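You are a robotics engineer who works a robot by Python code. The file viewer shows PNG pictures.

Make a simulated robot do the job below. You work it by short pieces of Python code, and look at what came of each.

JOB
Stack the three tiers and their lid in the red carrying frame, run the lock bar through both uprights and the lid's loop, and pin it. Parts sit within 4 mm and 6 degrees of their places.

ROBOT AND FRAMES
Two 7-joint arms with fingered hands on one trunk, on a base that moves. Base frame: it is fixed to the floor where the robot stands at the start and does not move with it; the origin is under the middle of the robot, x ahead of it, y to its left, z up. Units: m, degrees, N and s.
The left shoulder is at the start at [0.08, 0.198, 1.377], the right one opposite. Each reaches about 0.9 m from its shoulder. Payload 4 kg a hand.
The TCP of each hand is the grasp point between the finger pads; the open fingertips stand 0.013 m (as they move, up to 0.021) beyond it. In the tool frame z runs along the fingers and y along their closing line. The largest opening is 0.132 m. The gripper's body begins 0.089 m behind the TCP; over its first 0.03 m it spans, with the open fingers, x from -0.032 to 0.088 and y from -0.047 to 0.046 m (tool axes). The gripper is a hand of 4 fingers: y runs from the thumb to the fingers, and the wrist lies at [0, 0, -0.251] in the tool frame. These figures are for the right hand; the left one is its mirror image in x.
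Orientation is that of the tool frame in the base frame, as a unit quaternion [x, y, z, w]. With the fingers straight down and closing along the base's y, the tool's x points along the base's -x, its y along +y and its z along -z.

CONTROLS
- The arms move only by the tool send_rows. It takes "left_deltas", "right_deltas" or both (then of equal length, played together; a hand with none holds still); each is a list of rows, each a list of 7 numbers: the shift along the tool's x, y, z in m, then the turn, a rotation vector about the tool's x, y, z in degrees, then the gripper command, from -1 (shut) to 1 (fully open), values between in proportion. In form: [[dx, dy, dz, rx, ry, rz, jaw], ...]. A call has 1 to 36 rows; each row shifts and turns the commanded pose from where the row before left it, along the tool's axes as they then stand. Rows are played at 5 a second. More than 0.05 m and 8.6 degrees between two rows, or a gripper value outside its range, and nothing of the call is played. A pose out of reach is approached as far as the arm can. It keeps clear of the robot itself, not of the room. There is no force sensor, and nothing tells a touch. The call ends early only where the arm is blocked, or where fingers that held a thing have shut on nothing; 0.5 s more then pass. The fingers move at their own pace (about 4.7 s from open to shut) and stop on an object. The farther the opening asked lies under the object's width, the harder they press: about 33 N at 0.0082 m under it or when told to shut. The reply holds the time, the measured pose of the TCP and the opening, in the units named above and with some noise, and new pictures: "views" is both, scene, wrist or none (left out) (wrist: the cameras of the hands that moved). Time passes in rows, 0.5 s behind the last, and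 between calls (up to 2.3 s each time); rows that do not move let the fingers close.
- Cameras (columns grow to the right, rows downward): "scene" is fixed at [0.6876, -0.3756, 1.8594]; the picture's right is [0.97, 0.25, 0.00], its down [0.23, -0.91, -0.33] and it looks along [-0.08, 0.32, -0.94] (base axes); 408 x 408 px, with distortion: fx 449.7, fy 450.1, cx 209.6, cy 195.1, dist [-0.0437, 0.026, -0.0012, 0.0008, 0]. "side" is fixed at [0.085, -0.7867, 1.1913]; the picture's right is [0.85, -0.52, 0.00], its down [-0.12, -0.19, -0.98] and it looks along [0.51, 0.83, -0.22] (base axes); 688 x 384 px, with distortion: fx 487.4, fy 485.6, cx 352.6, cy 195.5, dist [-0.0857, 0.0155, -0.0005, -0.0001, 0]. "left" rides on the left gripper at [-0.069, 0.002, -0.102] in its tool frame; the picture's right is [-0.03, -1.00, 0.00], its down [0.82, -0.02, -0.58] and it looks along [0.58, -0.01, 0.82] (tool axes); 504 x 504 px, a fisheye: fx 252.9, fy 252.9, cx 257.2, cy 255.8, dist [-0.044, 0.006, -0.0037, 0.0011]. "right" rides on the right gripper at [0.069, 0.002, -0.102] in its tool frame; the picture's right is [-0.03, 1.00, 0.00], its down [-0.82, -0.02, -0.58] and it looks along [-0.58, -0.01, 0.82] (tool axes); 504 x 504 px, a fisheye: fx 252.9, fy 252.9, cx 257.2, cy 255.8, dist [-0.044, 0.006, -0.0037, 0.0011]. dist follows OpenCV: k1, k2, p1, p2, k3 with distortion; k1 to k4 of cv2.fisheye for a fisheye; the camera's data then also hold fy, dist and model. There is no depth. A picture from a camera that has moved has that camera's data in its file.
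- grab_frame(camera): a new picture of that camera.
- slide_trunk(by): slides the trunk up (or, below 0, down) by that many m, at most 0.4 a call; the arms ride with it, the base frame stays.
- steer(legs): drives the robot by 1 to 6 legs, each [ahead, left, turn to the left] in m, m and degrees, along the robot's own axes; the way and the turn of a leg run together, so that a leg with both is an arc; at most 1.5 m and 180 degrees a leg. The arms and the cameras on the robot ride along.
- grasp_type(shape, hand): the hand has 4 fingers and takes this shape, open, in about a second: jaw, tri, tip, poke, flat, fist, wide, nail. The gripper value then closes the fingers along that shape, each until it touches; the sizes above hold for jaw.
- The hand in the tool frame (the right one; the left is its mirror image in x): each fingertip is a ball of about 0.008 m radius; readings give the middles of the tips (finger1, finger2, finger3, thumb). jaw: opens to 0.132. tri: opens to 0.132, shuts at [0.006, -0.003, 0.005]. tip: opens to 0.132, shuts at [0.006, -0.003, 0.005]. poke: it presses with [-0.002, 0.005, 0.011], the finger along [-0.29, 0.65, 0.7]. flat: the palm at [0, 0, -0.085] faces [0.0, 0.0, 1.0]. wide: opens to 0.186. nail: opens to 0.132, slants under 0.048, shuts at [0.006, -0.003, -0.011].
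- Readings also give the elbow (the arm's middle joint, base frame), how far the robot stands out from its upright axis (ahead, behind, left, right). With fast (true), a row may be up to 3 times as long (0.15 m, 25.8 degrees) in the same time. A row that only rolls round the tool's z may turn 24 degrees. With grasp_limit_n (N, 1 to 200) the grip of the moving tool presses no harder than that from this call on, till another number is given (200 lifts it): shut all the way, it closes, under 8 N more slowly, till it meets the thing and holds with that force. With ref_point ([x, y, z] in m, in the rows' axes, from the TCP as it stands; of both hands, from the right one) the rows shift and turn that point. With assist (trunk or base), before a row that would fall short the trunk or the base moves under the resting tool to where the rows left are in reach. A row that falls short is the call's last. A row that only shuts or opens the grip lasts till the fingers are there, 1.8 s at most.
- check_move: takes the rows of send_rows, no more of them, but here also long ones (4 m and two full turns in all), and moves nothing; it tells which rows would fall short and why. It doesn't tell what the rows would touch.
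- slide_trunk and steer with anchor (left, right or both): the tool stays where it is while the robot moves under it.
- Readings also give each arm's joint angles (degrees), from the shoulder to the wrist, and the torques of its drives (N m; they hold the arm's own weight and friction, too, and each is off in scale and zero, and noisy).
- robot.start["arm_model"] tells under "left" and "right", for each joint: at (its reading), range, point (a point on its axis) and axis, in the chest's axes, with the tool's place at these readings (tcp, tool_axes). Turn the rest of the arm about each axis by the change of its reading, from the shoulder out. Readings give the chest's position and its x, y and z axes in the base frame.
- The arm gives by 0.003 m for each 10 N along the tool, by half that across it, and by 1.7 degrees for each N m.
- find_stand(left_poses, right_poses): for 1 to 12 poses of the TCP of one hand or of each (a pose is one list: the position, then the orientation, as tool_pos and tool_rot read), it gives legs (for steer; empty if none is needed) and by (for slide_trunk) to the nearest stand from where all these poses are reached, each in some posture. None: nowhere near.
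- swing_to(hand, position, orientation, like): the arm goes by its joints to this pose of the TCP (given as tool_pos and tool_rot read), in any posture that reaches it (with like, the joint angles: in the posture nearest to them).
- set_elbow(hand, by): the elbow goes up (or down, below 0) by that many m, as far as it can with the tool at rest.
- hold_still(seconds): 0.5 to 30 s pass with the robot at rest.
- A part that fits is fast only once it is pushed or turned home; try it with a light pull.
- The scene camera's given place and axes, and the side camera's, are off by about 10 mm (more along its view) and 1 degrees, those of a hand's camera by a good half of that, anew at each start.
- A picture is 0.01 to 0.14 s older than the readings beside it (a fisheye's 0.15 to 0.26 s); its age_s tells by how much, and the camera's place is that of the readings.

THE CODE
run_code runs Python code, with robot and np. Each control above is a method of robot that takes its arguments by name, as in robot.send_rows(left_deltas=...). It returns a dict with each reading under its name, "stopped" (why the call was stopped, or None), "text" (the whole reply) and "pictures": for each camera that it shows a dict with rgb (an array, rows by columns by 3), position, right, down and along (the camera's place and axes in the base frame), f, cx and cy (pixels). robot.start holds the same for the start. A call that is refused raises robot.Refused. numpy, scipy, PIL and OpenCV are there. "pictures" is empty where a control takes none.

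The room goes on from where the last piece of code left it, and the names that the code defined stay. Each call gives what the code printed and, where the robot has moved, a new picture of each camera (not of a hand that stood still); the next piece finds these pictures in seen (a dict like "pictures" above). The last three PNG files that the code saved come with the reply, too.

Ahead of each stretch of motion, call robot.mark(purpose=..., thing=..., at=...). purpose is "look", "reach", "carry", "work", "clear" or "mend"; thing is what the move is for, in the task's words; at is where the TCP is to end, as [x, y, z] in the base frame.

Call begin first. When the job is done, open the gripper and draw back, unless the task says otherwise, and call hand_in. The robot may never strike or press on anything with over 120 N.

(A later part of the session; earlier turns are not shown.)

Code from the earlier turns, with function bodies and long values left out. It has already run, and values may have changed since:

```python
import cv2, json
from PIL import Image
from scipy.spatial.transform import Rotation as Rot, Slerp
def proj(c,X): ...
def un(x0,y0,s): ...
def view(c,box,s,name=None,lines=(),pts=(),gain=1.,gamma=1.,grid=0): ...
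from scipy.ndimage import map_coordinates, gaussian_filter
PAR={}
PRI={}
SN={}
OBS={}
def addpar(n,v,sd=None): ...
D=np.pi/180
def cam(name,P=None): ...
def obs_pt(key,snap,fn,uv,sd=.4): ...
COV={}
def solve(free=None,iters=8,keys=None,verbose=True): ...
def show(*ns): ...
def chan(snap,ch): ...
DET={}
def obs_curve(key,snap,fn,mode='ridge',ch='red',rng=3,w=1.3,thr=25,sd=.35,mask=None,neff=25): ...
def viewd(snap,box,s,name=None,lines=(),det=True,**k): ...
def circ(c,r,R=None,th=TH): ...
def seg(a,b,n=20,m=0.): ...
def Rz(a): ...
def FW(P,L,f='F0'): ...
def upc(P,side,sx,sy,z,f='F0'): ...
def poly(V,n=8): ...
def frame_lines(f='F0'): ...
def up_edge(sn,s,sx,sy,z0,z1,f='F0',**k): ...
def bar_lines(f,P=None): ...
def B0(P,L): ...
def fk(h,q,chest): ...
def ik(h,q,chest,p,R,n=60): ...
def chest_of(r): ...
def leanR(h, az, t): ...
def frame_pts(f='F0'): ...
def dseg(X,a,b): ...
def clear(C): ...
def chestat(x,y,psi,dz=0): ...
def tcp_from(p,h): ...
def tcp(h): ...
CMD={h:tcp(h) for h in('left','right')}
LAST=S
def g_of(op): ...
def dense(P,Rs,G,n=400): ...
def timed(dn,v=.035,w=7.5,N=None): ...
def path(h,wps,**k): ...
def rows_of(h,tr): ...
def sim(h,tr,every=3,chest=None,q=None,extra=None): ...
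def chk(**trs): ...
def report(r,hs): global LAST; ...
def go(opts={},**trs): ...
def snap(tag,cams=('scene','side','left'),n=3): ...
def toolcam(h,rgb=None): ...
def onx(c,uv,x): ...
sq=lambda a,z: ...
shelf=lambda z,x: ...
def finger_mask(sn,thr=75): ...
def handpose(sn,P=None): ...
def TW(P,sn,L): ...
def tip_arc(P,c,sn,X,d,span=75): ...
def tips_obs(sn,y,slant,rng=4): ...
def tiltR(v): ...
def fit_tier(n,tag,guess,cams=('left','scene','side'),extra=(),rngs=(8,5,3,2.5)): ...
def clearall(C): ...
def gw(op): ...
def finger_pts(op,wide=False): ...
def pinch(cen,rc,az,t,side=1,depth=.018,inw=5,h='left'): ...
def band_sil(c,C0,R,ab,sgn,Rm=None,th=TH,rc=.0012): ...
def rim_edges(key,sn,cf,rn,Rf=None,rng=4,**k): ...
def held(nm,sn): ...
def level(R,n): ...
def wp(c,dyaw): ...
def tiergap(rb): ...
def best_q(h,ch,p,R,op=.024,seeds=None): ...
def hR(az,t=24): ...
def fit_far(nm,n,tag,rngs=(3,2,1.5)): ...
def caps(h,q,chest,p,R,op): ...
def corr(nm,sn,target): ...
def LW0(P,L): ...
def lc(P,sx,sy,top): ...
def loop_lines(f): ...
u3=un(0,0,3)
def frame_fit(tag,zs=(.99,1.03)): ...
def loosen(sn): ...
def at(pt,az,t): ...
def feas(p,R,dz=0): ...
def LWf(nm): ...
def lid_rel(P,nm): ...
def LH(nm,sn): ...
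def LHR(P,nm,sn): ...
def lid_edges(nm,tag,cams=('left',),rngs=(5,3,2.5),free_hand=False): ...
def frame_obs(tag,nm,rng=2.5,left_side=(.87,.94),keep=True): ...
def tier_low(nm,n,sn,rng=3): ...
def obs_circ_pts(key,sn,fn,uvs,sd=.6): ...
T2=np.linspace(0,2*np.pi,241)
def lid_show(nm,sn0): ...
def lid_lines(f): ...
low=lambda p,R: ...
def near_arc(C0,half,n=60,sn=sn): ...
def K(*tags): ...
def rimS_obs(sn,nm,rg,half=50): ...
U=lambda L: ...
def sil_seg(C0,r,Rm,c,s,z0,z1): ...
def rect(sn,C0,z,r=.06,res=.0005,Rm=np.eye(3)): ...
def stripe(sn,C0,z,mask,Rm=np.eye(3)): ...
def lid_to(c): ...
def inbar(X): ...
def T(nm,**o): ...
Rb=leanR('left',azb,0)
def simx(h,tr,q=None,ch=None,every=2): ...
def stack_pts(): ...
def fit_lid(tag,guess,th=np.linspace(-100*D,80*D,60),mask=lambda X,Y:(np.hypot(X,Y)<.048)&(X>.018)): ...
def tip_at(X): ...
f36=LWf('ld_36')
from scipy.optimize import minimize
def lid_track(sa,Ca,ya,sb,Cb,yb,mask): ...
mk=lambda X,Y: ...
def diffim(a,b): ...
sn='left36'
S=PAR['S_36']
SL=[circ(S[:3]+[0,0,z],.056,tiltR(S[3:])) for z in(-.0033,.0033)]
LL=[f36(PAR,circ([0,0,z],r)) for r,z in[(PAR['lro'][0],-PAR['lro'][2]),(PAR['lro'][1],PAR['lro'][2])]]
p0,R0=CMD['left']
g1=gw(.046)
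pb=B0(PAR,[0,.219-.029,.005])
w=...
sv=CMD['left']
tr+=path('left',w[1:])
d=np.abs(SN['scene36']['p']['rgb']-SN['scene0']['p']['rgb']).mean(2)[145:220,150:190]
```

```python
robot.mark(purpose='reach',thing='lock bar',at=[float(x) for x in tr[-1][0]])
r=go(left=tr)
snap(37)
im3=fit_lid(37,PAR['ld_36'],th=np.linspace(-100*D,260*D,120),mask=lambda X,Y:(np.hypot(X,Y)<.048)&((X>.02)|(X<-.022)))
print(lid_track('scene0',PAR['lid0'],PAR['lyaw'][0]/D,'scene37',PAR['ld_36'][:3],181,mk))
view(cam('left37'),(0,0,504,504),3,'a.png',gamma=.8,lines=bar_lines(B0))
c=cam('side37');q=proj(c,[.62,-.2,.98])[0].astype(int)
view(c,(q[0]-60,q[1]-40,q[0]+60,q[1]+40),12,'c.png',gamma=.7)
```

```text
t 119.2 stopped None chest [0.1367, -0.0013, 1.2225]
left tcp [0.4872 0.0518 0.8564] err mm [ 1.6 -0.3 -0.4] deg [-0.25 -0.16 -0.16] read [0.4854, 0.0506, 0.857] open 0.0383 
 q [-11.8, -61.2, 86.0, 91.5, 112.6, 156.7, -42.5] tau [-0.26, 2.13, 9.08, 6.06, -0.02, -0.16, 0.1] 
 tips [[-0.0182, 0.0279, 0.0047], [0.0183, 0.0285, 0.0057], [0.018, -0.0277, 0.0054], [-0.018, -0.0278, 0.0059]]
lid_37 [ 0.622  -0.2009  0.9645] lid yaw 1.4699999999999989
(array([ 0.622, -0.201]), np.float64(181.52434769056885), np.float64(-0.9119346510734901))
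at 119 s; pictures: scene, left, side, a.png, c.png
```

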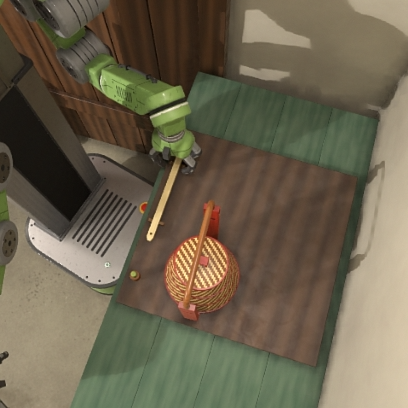

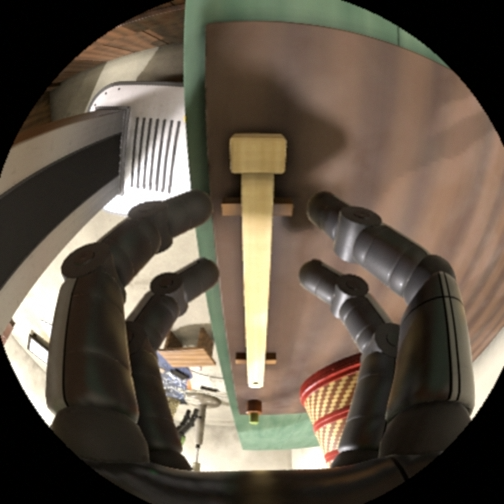

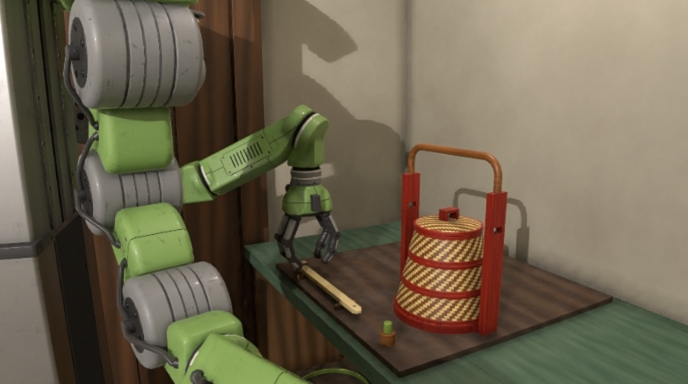

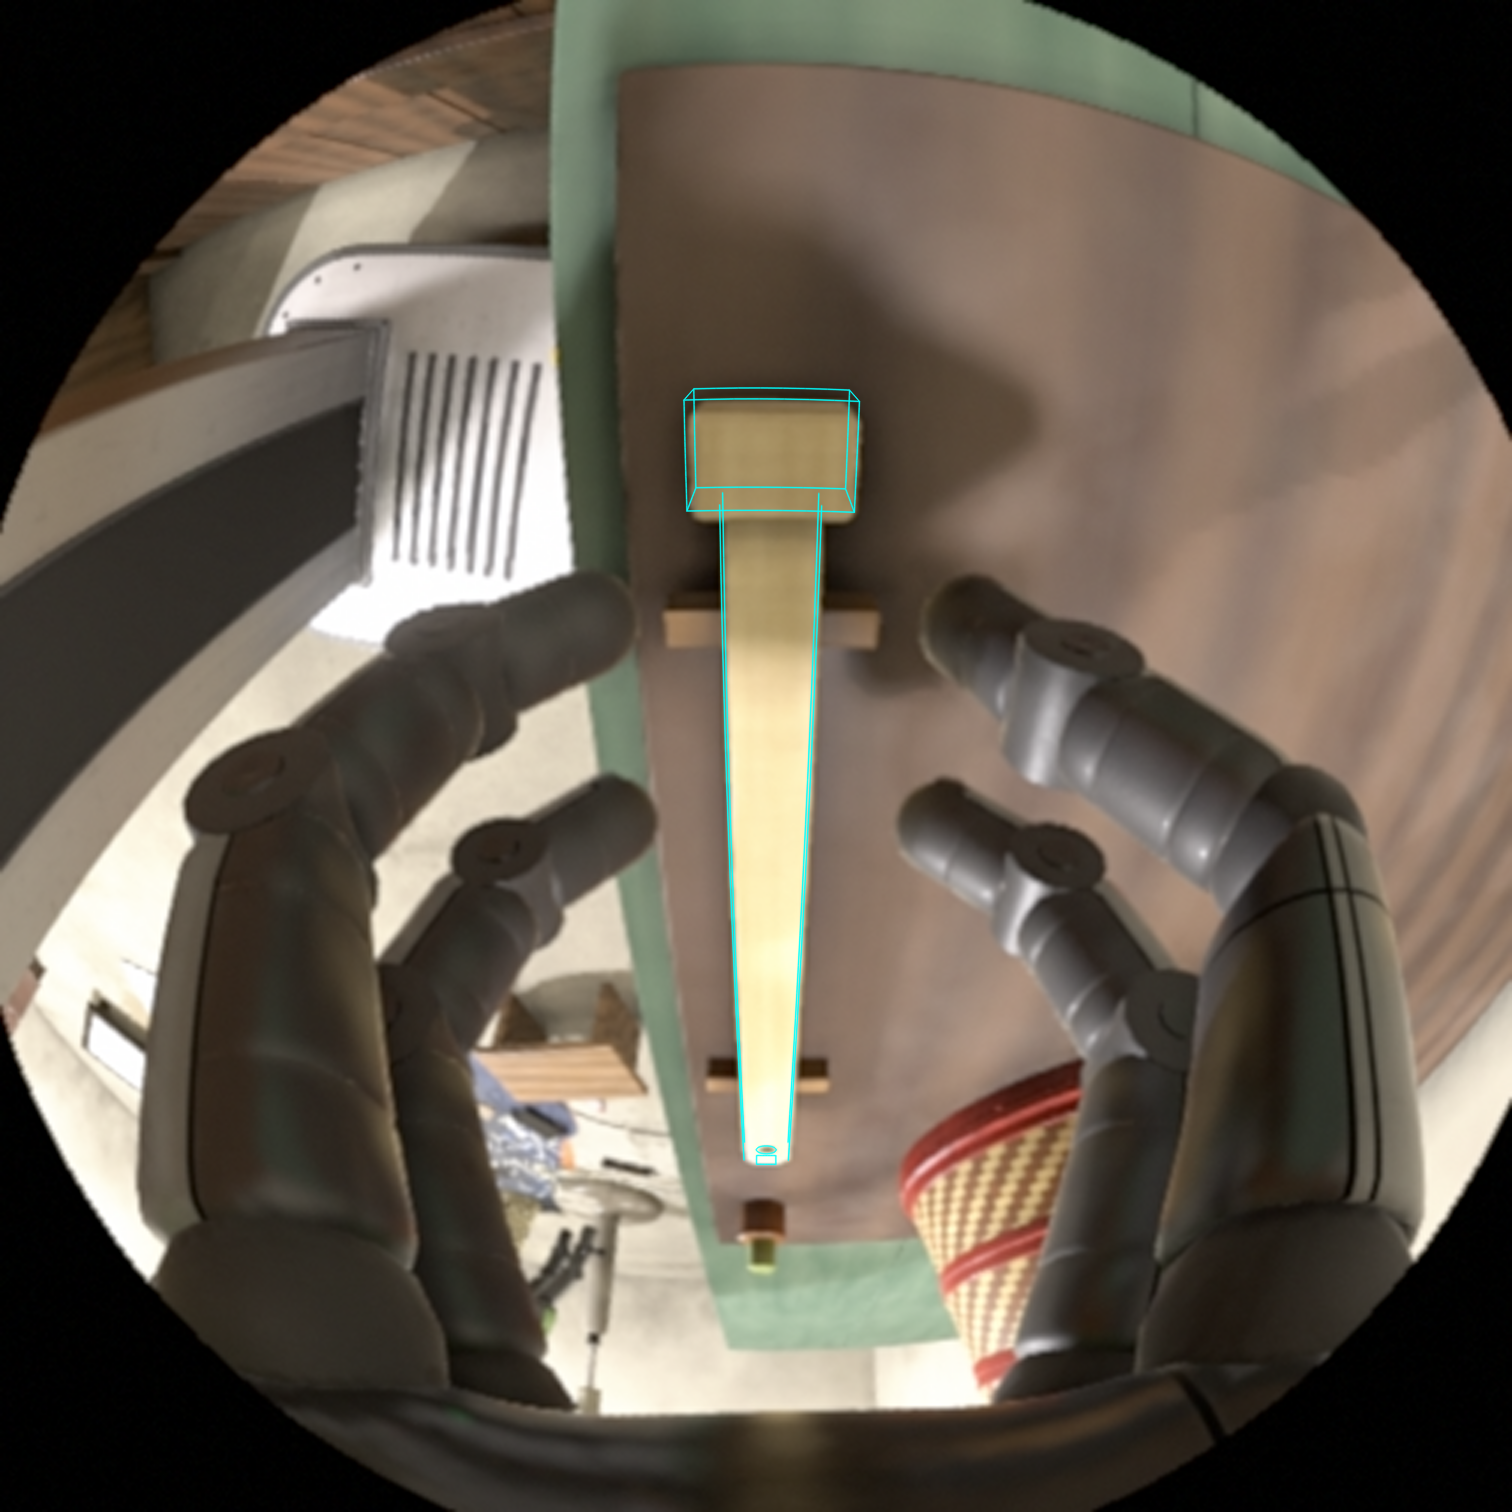

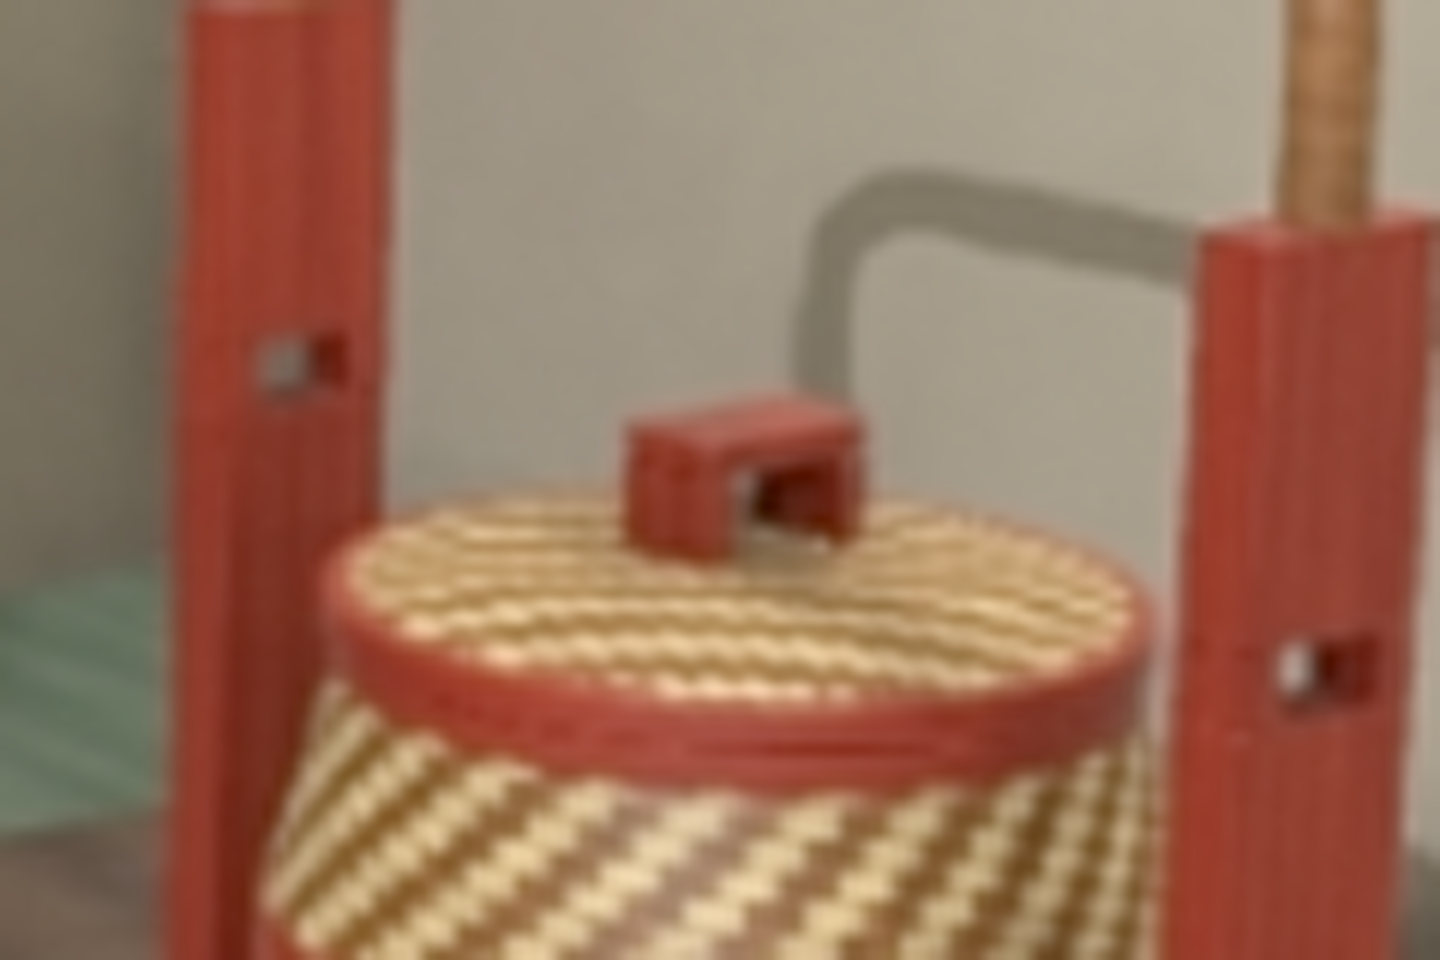

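```python
sn='left37';loosen(sn)
def bar_edge(sn,fw,sx,sz,y0,y1,ch='gray',rng=3,thr=15,mask=None,n=40,sd=.35,key=None):
    return obs_curve(key or f'bar{sx}{sz}{int(y0*1e3)}_{sn}',sn,lambda P,c:fw(P,seg([sx*P['bard'][0]/2,y0,sz*P['bard'][1]/2],[sx*P['bard'][0]/2,y1,sz*P['bard'][1]/2],n)),mode='edge',ch=ch,rng=rng,thr=thr,mask=mask,neff=8,sd=sd)
def head_obs(sn,fw,rng=3):
    for sx in(-1,1): obs_curve(f'head{sx}_{sn}',sn,lambda P,c,sx=sx:fw(P,seg([sx*P['bard'][4]/2,P['bard'][2]+.003,.0065],[sx*P['bard'][4]/2,P['bard'][2]+.015,.0065],10)),mode='edge',ch='gray',rng=rng,thr=10,neff=3)
    obs_curve(f'headend_{sn}',sn,lambda P,c:fw(P,seg([-.009,P['bard'][2]+P['bard'][3],-.0065],[.009,P['bard'][2]+P['bard'][3],-.0065],10)),mode='edge',ch='gray',rng=rng*1.5,thr=10,neff=3)
obs_pt('hole_left37',sn,lambda P:B0(P,[0,0,.0039]),u3(766,1150),.4)
obs_pt('pin_left37',sn,lambda P:P['p_pin_top'],u3(762,1267),.6)
obs_pt('rA_left37',sn,lambda P:B0(P,[-.0204,.1900,-.0045]),u3(666,648),1.)
obs_pt('rB_left37',sn,lambda P:B0(P,[.0204,.1900,-.0045]),u3(879,649),1.)
obs_pt('hA_left37',sn,lambda P:B0(P,[-.0105,P['bard'][2],.007]),u3(705,521),1.)
obs_pt('hB_left37',sn,lambda P:B0(P,[.0105,P['bard'][2],.007]),u3(841,523),1.)
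for rg in(4,2.5,2):
    solve(free=['n_'+sn],keys=K(37),verbose=False)
    for sx in(-1,1): bar_edge(sn,B0,sx,1,.045,.18,rng=rg)
    head_obs(sn,B0,rg)
solve(free=['n_'+sn],keys=K(37))
ph,Rh=handpose(sn);print('off',ph-CMD['left'][0],Rot.from_matrix(Rh@CMD['left'][1].T).as_rotvec()/D,COV['n_'+sn])
tipsW=TW(PAR,sn,[[-.018,.028,.0053],[.018,.028,.0053],[.018,-.028,.0053],[-.018,-.028,.0053]]);print(inbar(tipsW))
def ball(X,c,r=.008):
    v=X-c['t'];v/=np.linalg.norm(v);a=np.cross(v,[0,0,1.]);a/=np.linalg.norm(a);b=np.cross(v,a);return circ(X,r,np.array([a,b,v]).T)
viewd(sn,(150,110,360,440),5,'a.png',gamma=.8,lines=bar_lines(B0)+[ball(X,cam(sn)) for X in tipsW])
c=cam('side37');q=proj(c,ph)[0].astype(int)
view(c,(q[0]-45,q[1]-30,q[0]+60,q[1]+65),12,'c.png',gamma=.7,lines=bar_lines(B0)+[ball(X,c) for X in tipsW])
```

```text
iters 0 rms 0.3909090909090909 worst [('rA_left37', 0.9), ('rB_left37', 0.7), ('pin_left37', 0.5), ('hB_left37', 0.5), ('hole_left37', 0.3), ('bar1145_left37', 0.3), ('head-1_left37', 0.3), ('head1_left37', 0.3)]
off [0.0013 0.0018 0.0001] [-0.2748 -0.0938 -0.1197] [0.0005 0.0004 0.0003 0.0022 0.0037 0.0028]
[[-0.0267  0.2099  0.0267]
 [-0.0268  0.1739  0.0269]
 [ 0.0292  0.1738  0.027 ]
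 [ 0.0293  0.2098  0.0268]]
at 119 s; pictures: a.png, c.png
```

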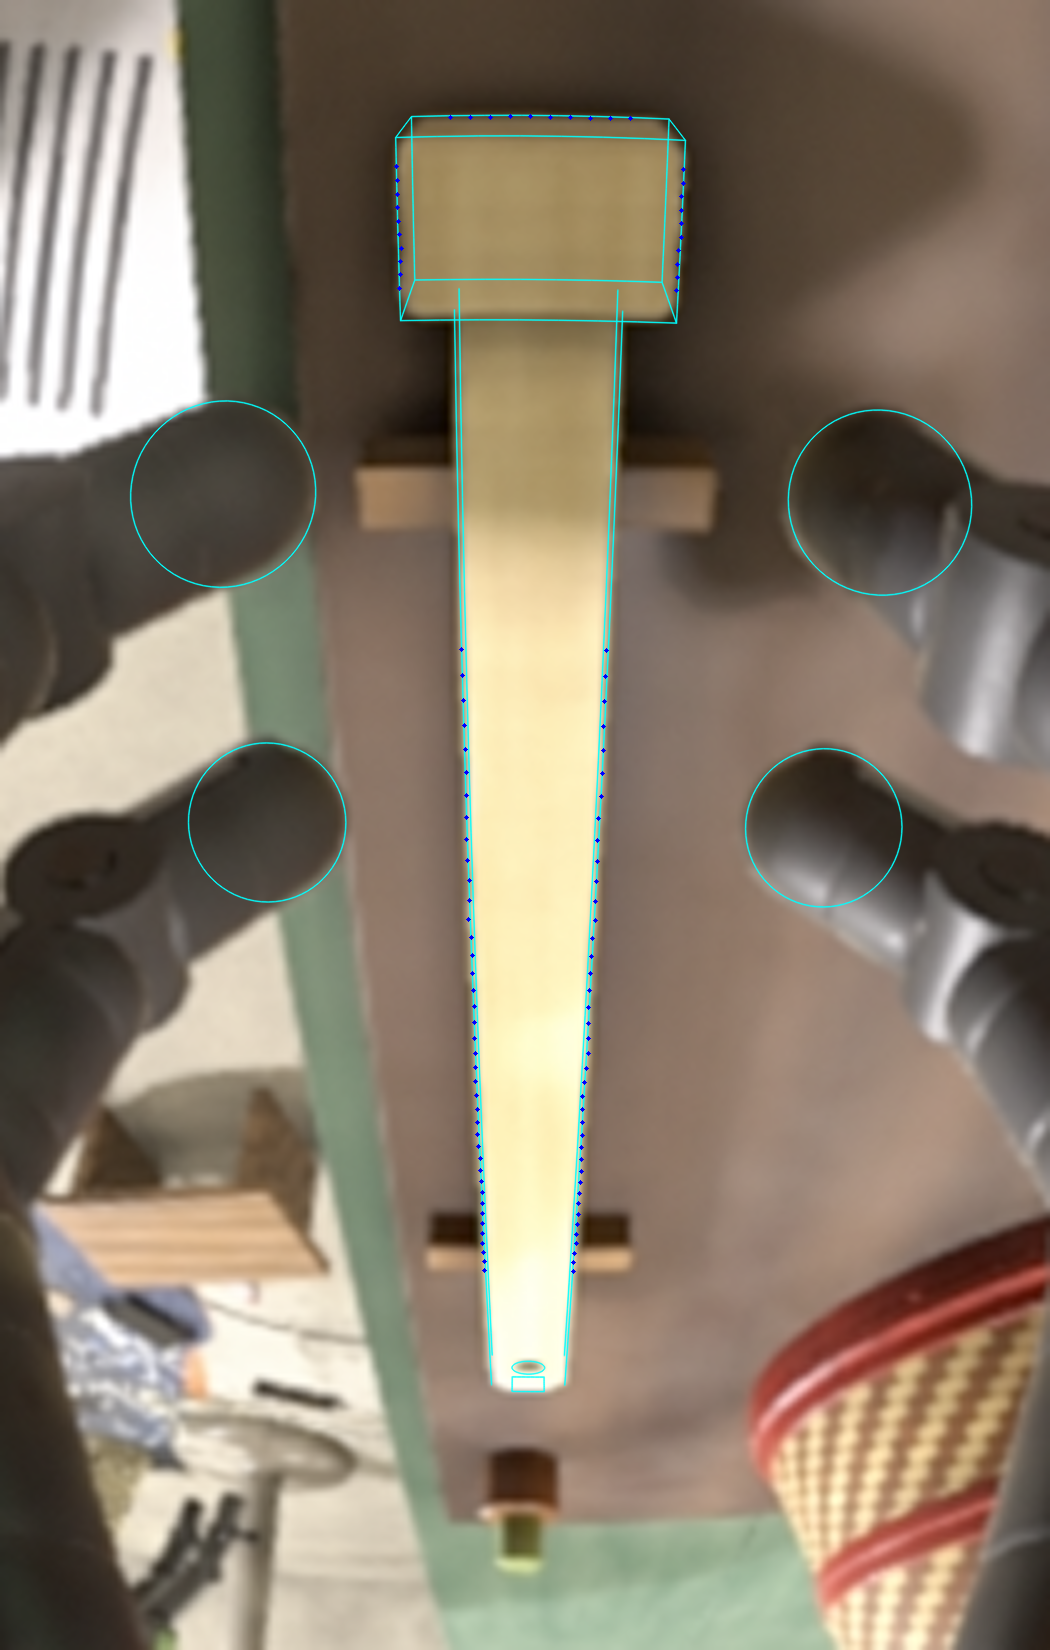

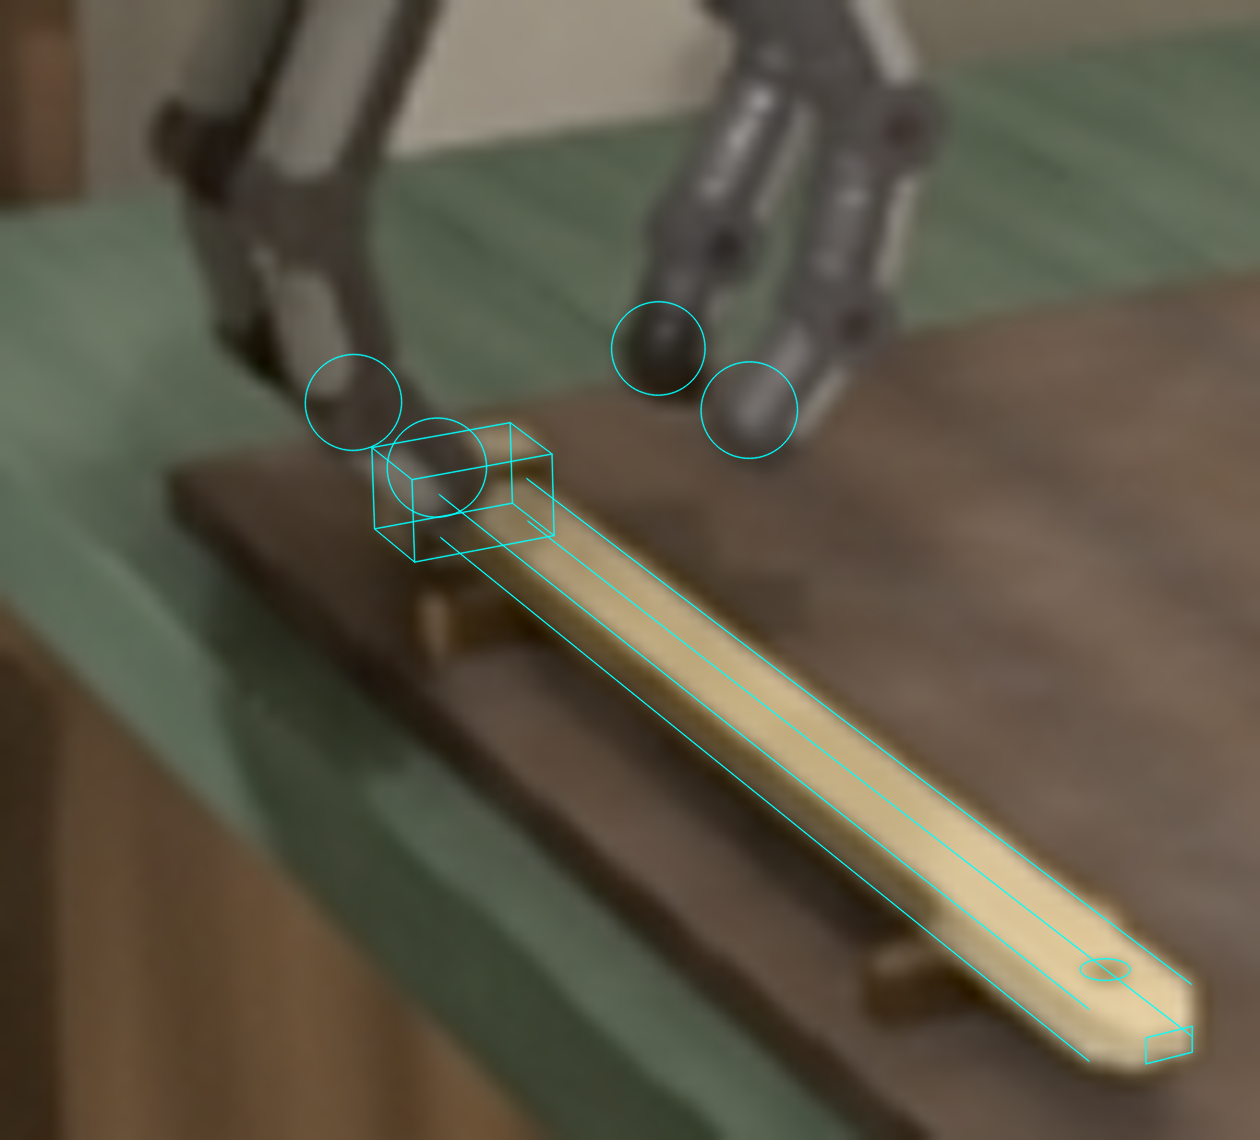

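```python
p0,R0=CMD['left']
pg=p0+Rz(PAR['bar0'][2])@[-.0013,-.0021,-.0271]
Rg=cv2.Rodrigues(np.array([.27,.09,.12])*D)[0]@R0
tr=path('left',[(pg,Rg,gw(.03))],N=5)+[(pg,Rg,-1.)]
robot.mark(purpose='reach',thing='lock bar',at=[float(x) for x in pg])
r=go(dict(grasp_limit_n=18),left=tr)
snap(38)
view(cam('left38'),(130,90,380,450),4,'a.png',gamma=.8,lines=bar_lines(B0))
c=cam('side38');q=proj(c,ph)[0].astype(int)
view(c,(q[0]-45,q[1]-30,q[0]+60,q[1]+65),12,'c.png',gamma=.7,lines=bar_lines(B0))
```

```text
t 122.0 stopped None chest [0.1367, -0.0013, 1.2225]
left tcp [0.4851 0.0499 0.829 ] err mm [ 0.9 -0.2 -0.7] deg [-0.41 -0.31 -0.33] read [0.484, 0.0493, 0.8297] open 0.0102 
 q [-12.4, -56.1, 76.8, 94.0, 116.3, 152.5, -38.2] tau [0.17, 2.01, 9.11, 6.32, -0.02, -0.08, 0.06] 
 tips [[-0.018, 0.0136, 0.0045], [0.0176, 0.0132, 0.0056], [0.017, -0.0131, 0.0049], [-0.0179, -0.011, 0.0047]]
at 122 s; pictures: scene, left, side, a.png, c.png
```

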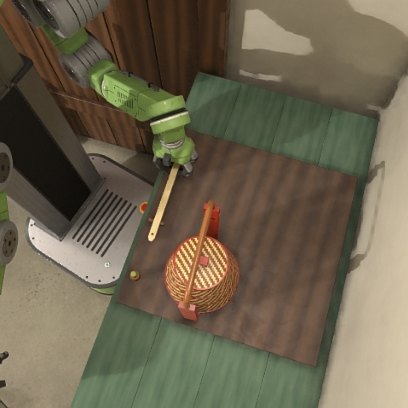

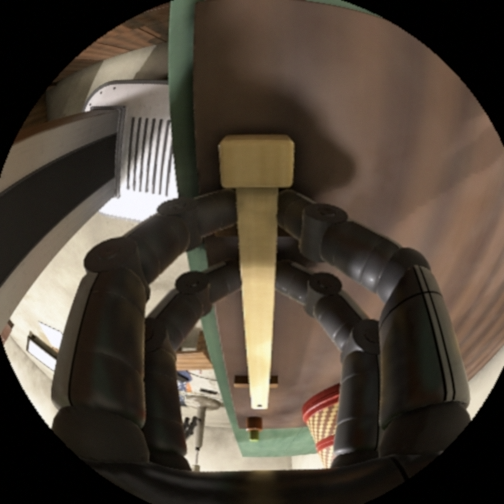

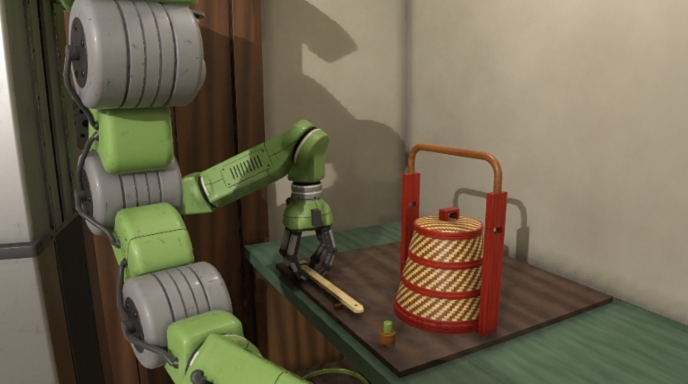

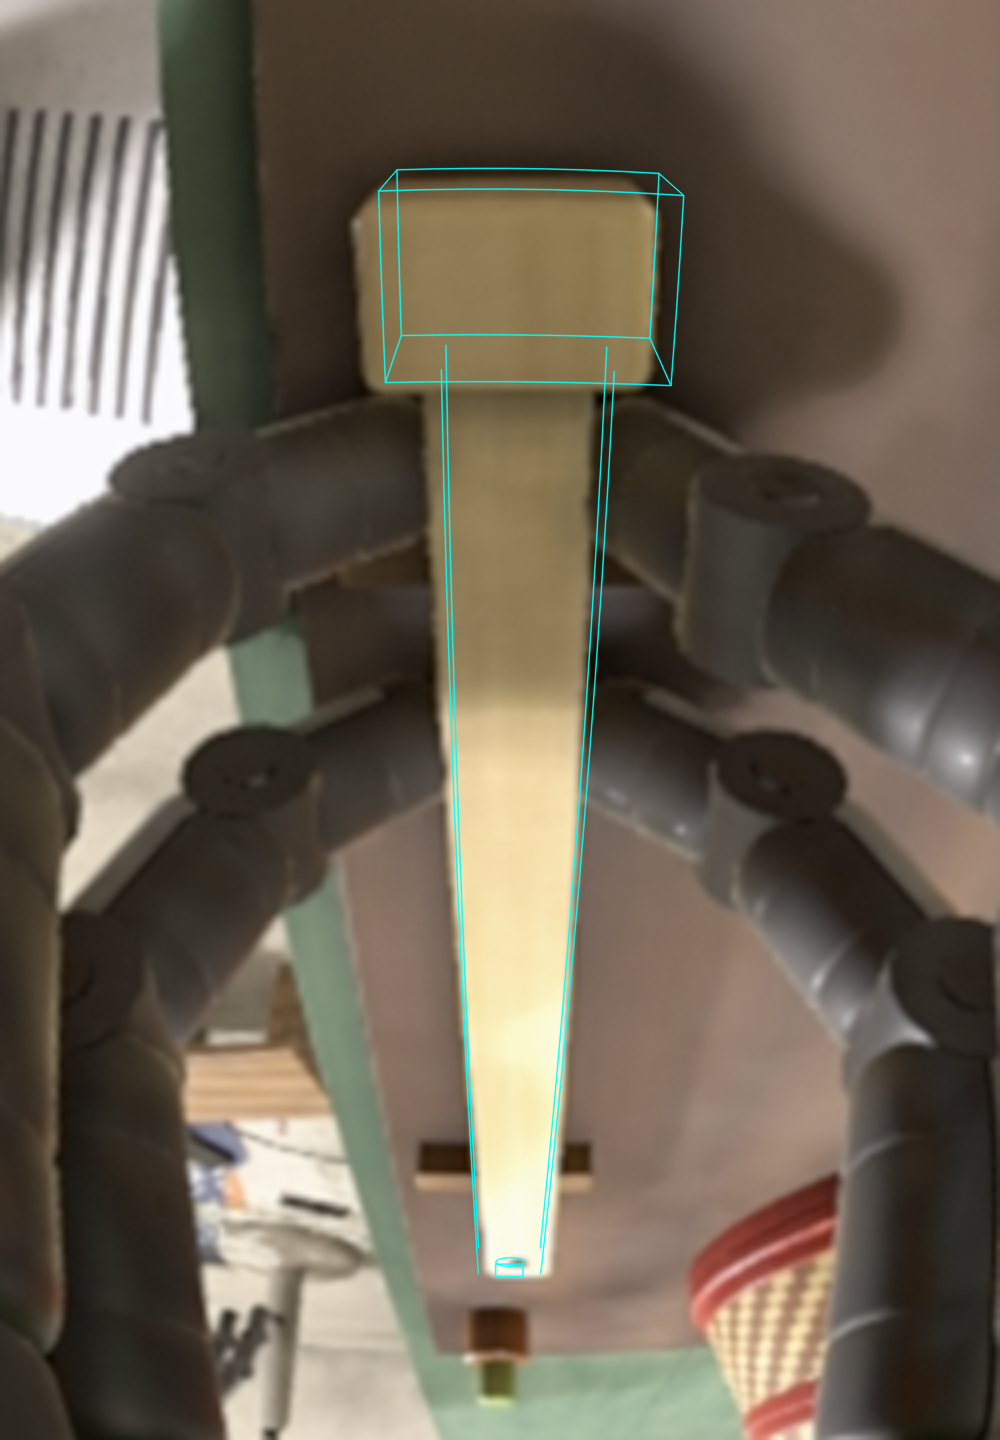

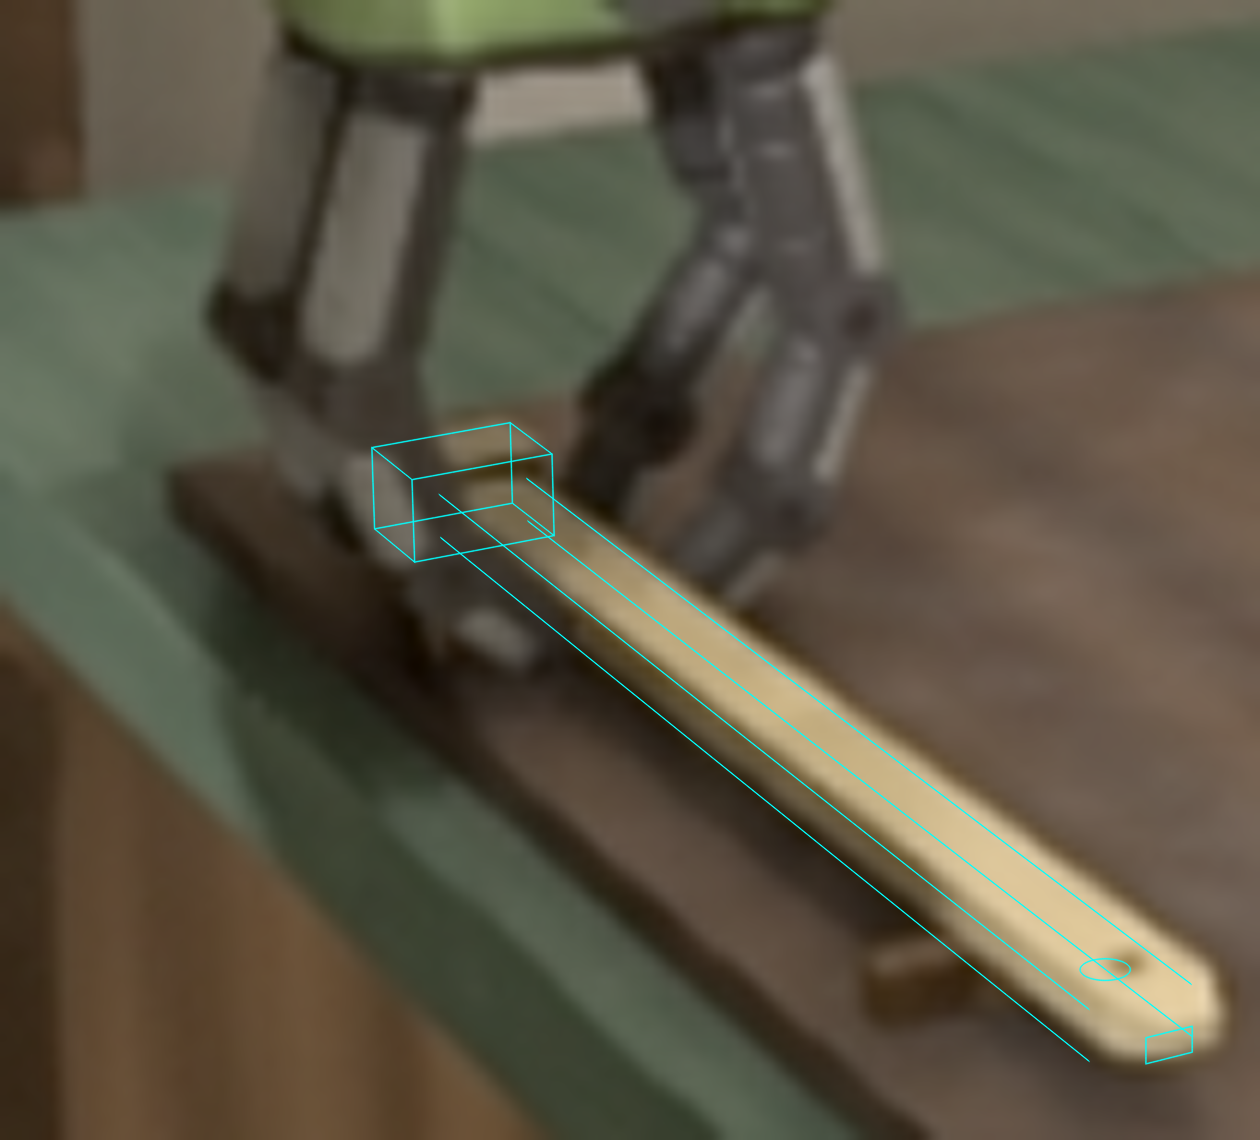

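```python
RB0=np.array([[0,-1,0],[-1,0,0],[0,0,-1.]]).T
def bar_rel(P,nm): v=P[nm];return v[:3],RB0@cv2.Rodrigues(v[3:].copy())[0]
def BH(nm,sn):
    def f(P,L): o,Rr=bar_rel(P,nm);return TW(P,sn,(np.array(L)-[0,.19,0])@Rr.T+o)
    return f
from scipy.spatial import ConvexHull
_sph=np.array([[np.cos(a)*np.cos(b),np.sin(a)*np.cos(b),np.sin(b)] for a in np.linspace(0,np.pi/2,4) for b in np.linspace(0,np.pi/2,4)])
def head_pts(P):
    w,h,l,hl,hw,hh,tl=P['bard'];rc=P['hrc'][0]
    return np.vstack([(np.array([hw/2-rc,hl/2-rc,hh/2-rc])+rc*_sph)*[a,b,c]+[0,l+hl/2,0] for a in(-1,1) for b in(-1,1) for c in(-1,1)])
addpar('hrc',[.002],[.001])
def head_sil(sn,fw,rng=3,thr=10,ch='gray',skip=None):
    c=cam(sn);q=proj(c,fw(PAR,head_pts(PAR)));V=q[ConvexHull(q).vertices];V=np.vstack([V,V[:1]])
    s=np.r_[0,np.cumsum(np.linalg.norm(np.diff(V,axis=0),axis=1))];u=np.linspace(0,s[-1],80,endpoint=False)
    Q=np.c_[np.interp(u,s,V[:,0]),np.interp(u,s,V[:,1])];t=np.roll(Q,-1,0)-np.roll(Q,1,0);t/=np.linalg.norm(t,axis=1)[:,None];n=np.c_[t[:,1],-t[:,0]]
    I=chan(sn,ch);ss=np.arange(-rng,rng+.01,.1)
    def smp(o): p=Q[:,None]+n[:,None]*(ss+o)[None,:,None];return map_coordinates(I,[p[...,1],p[...,0]],order=1,mode='nearest')
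    g=gaussian_filter(-(smp(.5)+smp(1)-smp(-.5)-smp(-1))/2,(0,3),mode='nearest');j=g.argmax(1);ok=(g.max(1)>thr)&(j>0)&(j<len(ss)-1)
    if skip is not None: ok&=~skip(Q)
    uv=(Q+n*ss[j][:,None])[ok];n=n[ok]
    def f(P): qq=proj(cam(sn,P),fw(P,head_pts(P)));return ((qq@n.T).max(0)-np.sum(uv*n,1))/.7
    OBS['headsil_'+sn]=f;DET['headsil_'+sn]=(sn,uv)
def bar_show(nm,sn):
    fw=BH(nm,sn);Rw=handpose(sn)[1]@bar_rel(PAR,nm)[1]
    print(nm,'in tool',PAR[nm][:3],'pitch,roll,yaw',PAR[nm][3:]/D,'sd',COV[nm][:3],COV[nm][3:]/D,'\n  tip',fw(PAR,[0,-PAR['bard'][6],0]),'grip',fw(PAR,[0,.19,0]),'world rot',Rot.from_matrix(Rw).as_rotvec()/D)
# head size from the view before the grasp
for k_ in('head-1_left37','head1_left37','headend_left37','hA_left37','hB_left37'): OBS.pop(k_,None)
for rg in(3,2):
    head_sil('left37',B0,rg);solve(free=['n_left37','hrc','bard'],keys=K(37),verbose=False)
show('bard','hrc')
sn='left38';loosen(sn);addpar('bh38',[0,.0008,.005,0,0,1.1*D],[.003,.003,.003,.05,.2,.05]);b38=BH('bh38',sn)
u4=un(130,90,4);c=cam('side38');q=proj(c,ph)[0].astype(int);us=un(q[0]-45,q[1]-30,12)
obs_pt('hole_left38',sn,lambda P:b38(P,[0,0,.0039]),u4(518,1263),.4)
obs_pt('hole_side38','side38',lambda P:b38(P,[0,0,.0039]),us(1128,963),.4)
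obs_pt('pin_left38',sn,lambda P:P['p_pin_top'],u4(497,1401),.6)
obs_pt('brd_left38',sn,lambda P:B0(P,[-.0204,.1900+.008,-.0045]),u4(340,585),3.)
PAR['n_left38']=PAR['n_left37'].copy()
for rg in(6,4,2.5,2):
    head_sil(sn,b38,rg)
    for sx in(-1,1): bar_edge(sn,b38,sx,1,.045,.21,rng=rg)
    bar_edge('side38',b38,1,1,.04,.15,rng=2)
    for sx in(-1,1): bar_edge('scene38',b38,sx,1 if sx<0 else 0,.04,.14,rng=2,sd=.7)
    solve(free=['n_'+sn,'bh38'],keys=K(38),verbose=rg==2)
bar_show('bh38',sn);print(B0(PAR,[0,.19,0]),'off',handpose(sn)[0]-CMD['left'][0])
tipsW=TW(PAR,sn,LAST['left_fingertips'])
viewd(sn,(130,90,380,450),4,'a.png',gamma=.8,lines=bar_lines(b38)+[ball(X,cam(sn)) for X in tipsW])
viewd('side38',(q[0]-45,q[1]-30,q[0]+60,q[1]+65),12,'c.png',gamma=.7,lines=bar_lines(b38)+[ball(X,c) for X in tipsW])
```

```text
bard [0.0163 0.0078 0.2186 0.0179 0.0261 0.0157 0.018 ] +- [0.0001 0.0003 0.0004 0.0003 0.0002 0.0009 0.002 ]
hrc [0.0021] +- [0.0004]
iters 2 rms 0.57 worst [('brd_left38', 3.4), ('headsil_left38', 0.4), ('bar-1145_left38', 0.4), ('bar1145_left38', 0.4), ('hole_left38', 0.3), ('hole_side38', 0.3), ('pin_left38', 0.2), ('bar1140_side38', 0.1)]
bh38 in tool [-0.0022  0.0011  0.0028] pitch,roll,yaw [0.464  1.3815 1.2924] sd [0.0001 0.0001 0.0002] [0.1188 0.7944 0.0359] 
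  tip [ 0.4801 -0.1553  0.8248] grip [0.4854 0.0526 0.8263] world rot [ 0.4154  1.0362 -1.4464]
[0.4856 0.0522 0.8248] off [ 0.0022  0.0003 -0.0006]
at 122 s; pictures: a.png, c.png
```

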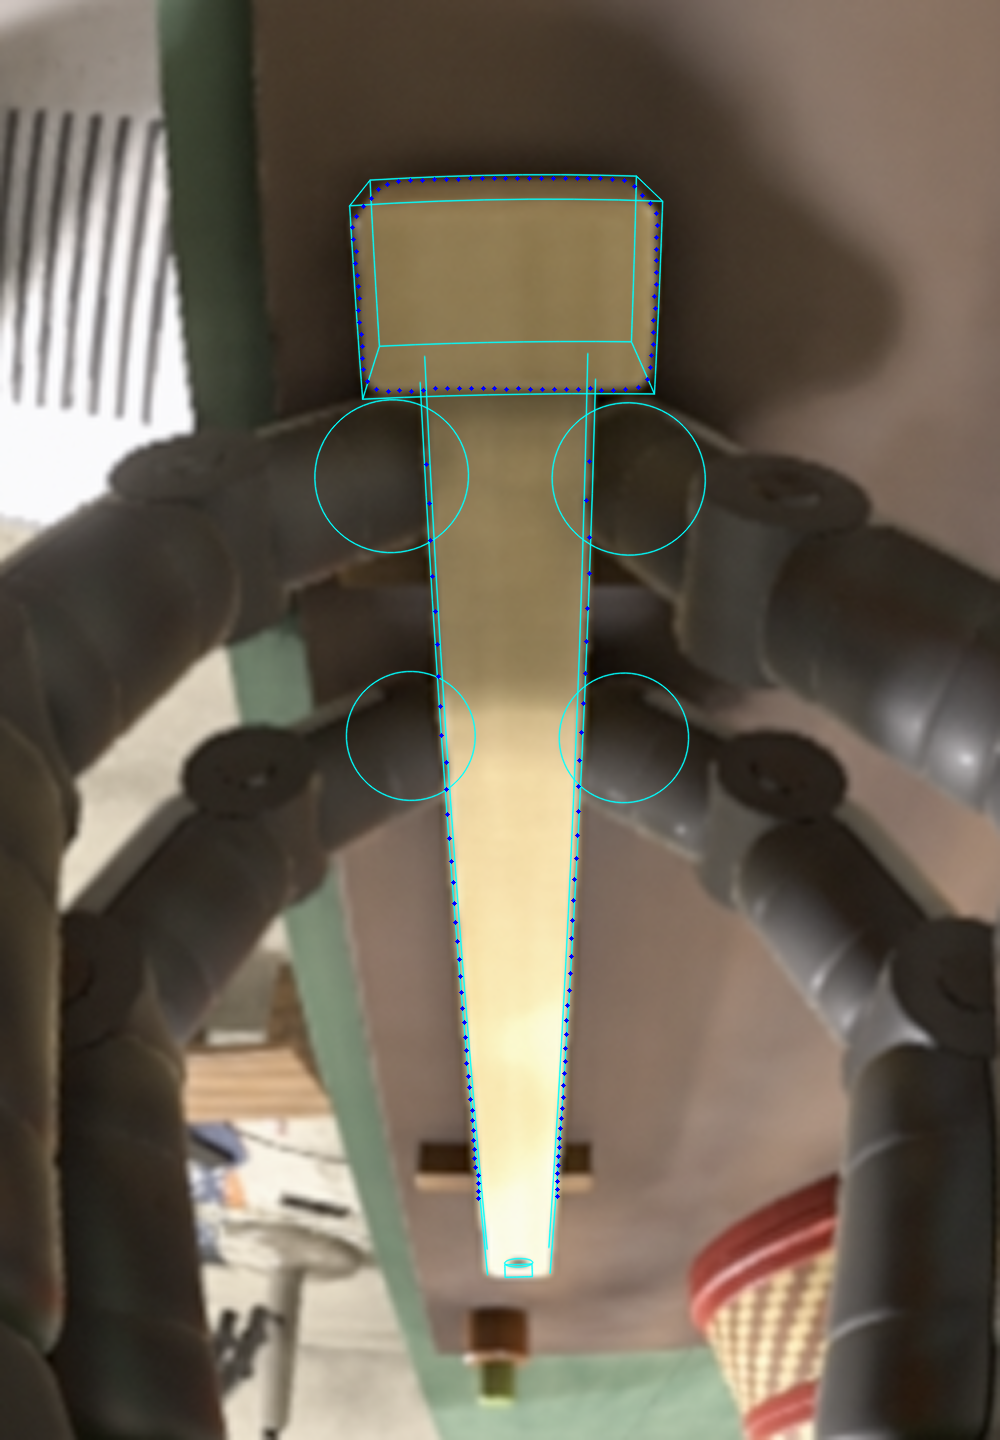

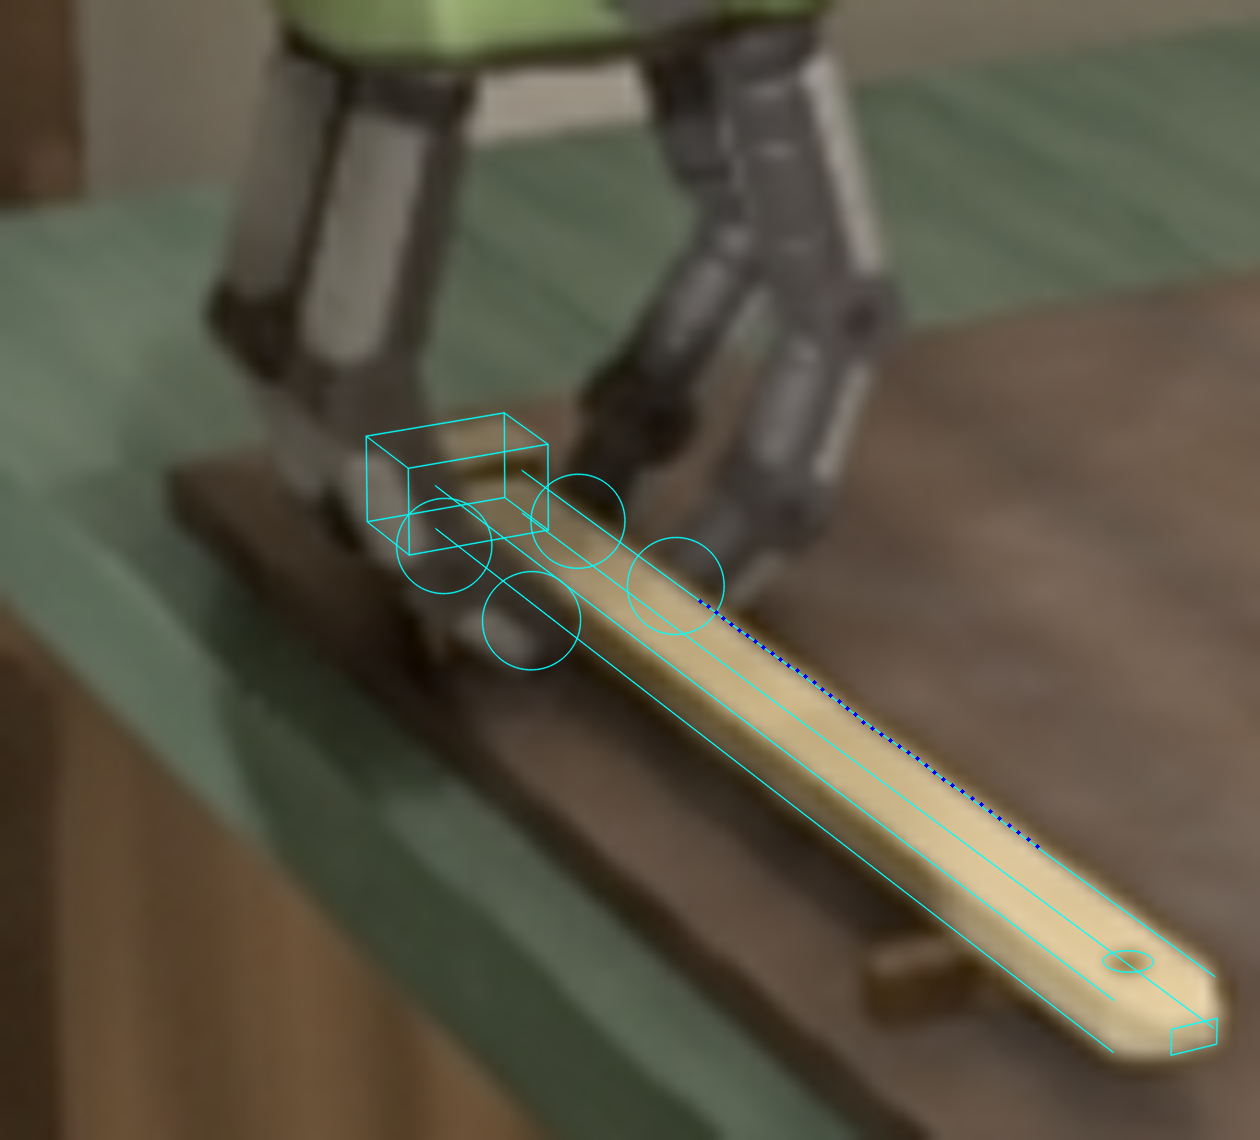

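```python
OBS.pop('brd_left38')
p0,R0=CMD['left'];pm0=np.mean([tcp('left')[0] for i in range(3)],0)
robot.mark(purpose='carry',thing='lock bar',at=[float(x) for x in p0+[0,0,.165]])
r=robot.slide_trunk(by=.165,anchor='right');print(r['text'])
CMD['left']=(p0+[0,0,.165],R0);report(r,['left','right'])
snap(39)
def fit_bar(tag,prev,far=True,y0=.005,y1=.21,rngs=(6,4,2.5,2),side_y=(.0,.15),extra=(),ch='gray'):
    sn=f'left{tag}';nm=f'bh{tag}'
    if nm not in PAR: addpar(nm,PAR[prev],[.003,.003,.003,.05,.1,.05]);loosen(sn)
    fw=BH(nm,sn)
    for rg in rngs:
        head_sil(sn,fw,rg,ch=ch)
        for sx in(-1,1): bar_edge(sn,fw,sx,1,y0,y1,rng=rg,ch=ch)
        if far:
            bar_edge(f'side{tag}',fw,1,1,*side_y,rng=min(rg,2.5),ch='yel');bar_edge(f'side{tag}',fw,-1,-1,*side_y,rng=min(rg,2.),ch='gray',thr=10)
            obs_curve(f'barmid_scene{tag}',f'scene{tag}',lambda P,c:fw(P,seg([0,.01,.003],[0,.14,.003],30)),mode='ridge',ch='gray',w=3.8,rng=3,thr=15,neff=6)
        solve(free=['n_'+sn,nm,*extra],keys=K(tag),verbose=rg==rngs[-1])
    bar_show(nm,sn);print('off',handpose(sn)[0]-CMD['left'][0],Rot.from_matrix(handpose(sn)[1]@CMD['left'][1].T).as_rotvec()/D);return fw
view(cam('left39'),(130,90,380,450),4,'a.png',gamma=.8,lines=bar_lines(BH('bh38','left39')))
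```

```text
time_s: 127.1
left_tool_pos: [0.4839, 0.0499, 0.9578]
left_tool_rot: [-0.69, 0.724, 0.0, 0.0]
left_opening: 0.0102
left_shape: wide
left_fingertips: [[-0.018, 0.0136, 0.0045], [0.0176, 0.0132, 0.0056], [0.017, -0.0131, 0.0049], [-0.0179, -0.011, 0.0047]]
left_joint angles: [-12.4, -60.8, 84.7, 91.3, 115.0, 153.9, -39.4]
left_joint torques: [0.2, 1.84, 9.24, 6.29, -0.03, -0.07, 0.06]
left_elbow: [0.227, 0.188, 1.1144]
right_tool_pos: [0.219, -0.5754, 0.7087]
right_tool_rot: [-0.293, 0.956, 0.001, 0.0]
right_opening: 0.1319
right_shape: jaw
right_fingertips: [[0.0181, 0.0729, 0.0046], [-0.0175, 0.0739, 0.0051], [-0.0181, -0.0743, 0.0052], [0.0175, -0.0741, 0.0051]]
right_joint angles: [64.6, -15.5, 46.7, 49.4, 150.7, 96.7, -54.1]
right_joint torques: [0.34, 8.03, 9.77, 5.29, -0.01, -0.03, -0.04]
right_elbow: [0.1694, -0.2836, 1.0488]
right hand out of reach, approached as far as the arm can: row 1
trunk travel left (down, up): [-0.743, 0.097]
robot x, y, heading: [0.1336, 0.0026, -15.8]
stands out: [0.382, 0.275, 0.291, 0.608]
chest position: [0.1372, -0.002, 1.3342]
chest axes: [[0.9611, -0.2762, -0.0007], [0.2762, 0.9611, 0.0007], [0.0004, -0.0009, 1.0]]
t 127.1 stopped None chest [0.1372, -0.002, 1.3342]
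left tcp [0.4853 0.0489 0.9585] err mm [  1.1  -1.2 -36.2] deg [-0.42 -0.22 -0.33] read [0.4839, 0.0499, 0.9578] open 0.0102 
 q [-12.4, -60.8, 84.7, 91.3, 115.0, 153.9, -39.4] tau [0.2, 1.84, 9.24, 6.29, -0.03, -0.07, 0.06] 
 tips [[-0.018, 0.0136, 0.0045], [0.0176, 0.0132, 0.0056], [0.017, -0.0131, 0.0049], [-0.0179, -0.011, 0.0047]]
right tcp [ 0.2188 -0.5749  0.7096] err mm [-0.7  1.2 -1.1] deg [ 0.04 -0.09 -0.  ] read [0.219, -0.5754, 0.7087] open 0.1319 
 q [64.6, -15.5, 46.7, 49.4, 150.7, 96.7, -54.1] tau [0.34, 8.03, 9.77, 5.29, -0.01, -0.03, -0.04] 
 tips [[0.0181, 0.0729, 0.0046], [-0.0175, 0.0739, 0.0051], [-0.0181, -0.0743, 0.0052], [0.0175, -0.0741, 0.0051]]
at 127 s; pictures: scene, left, side, a.png
```

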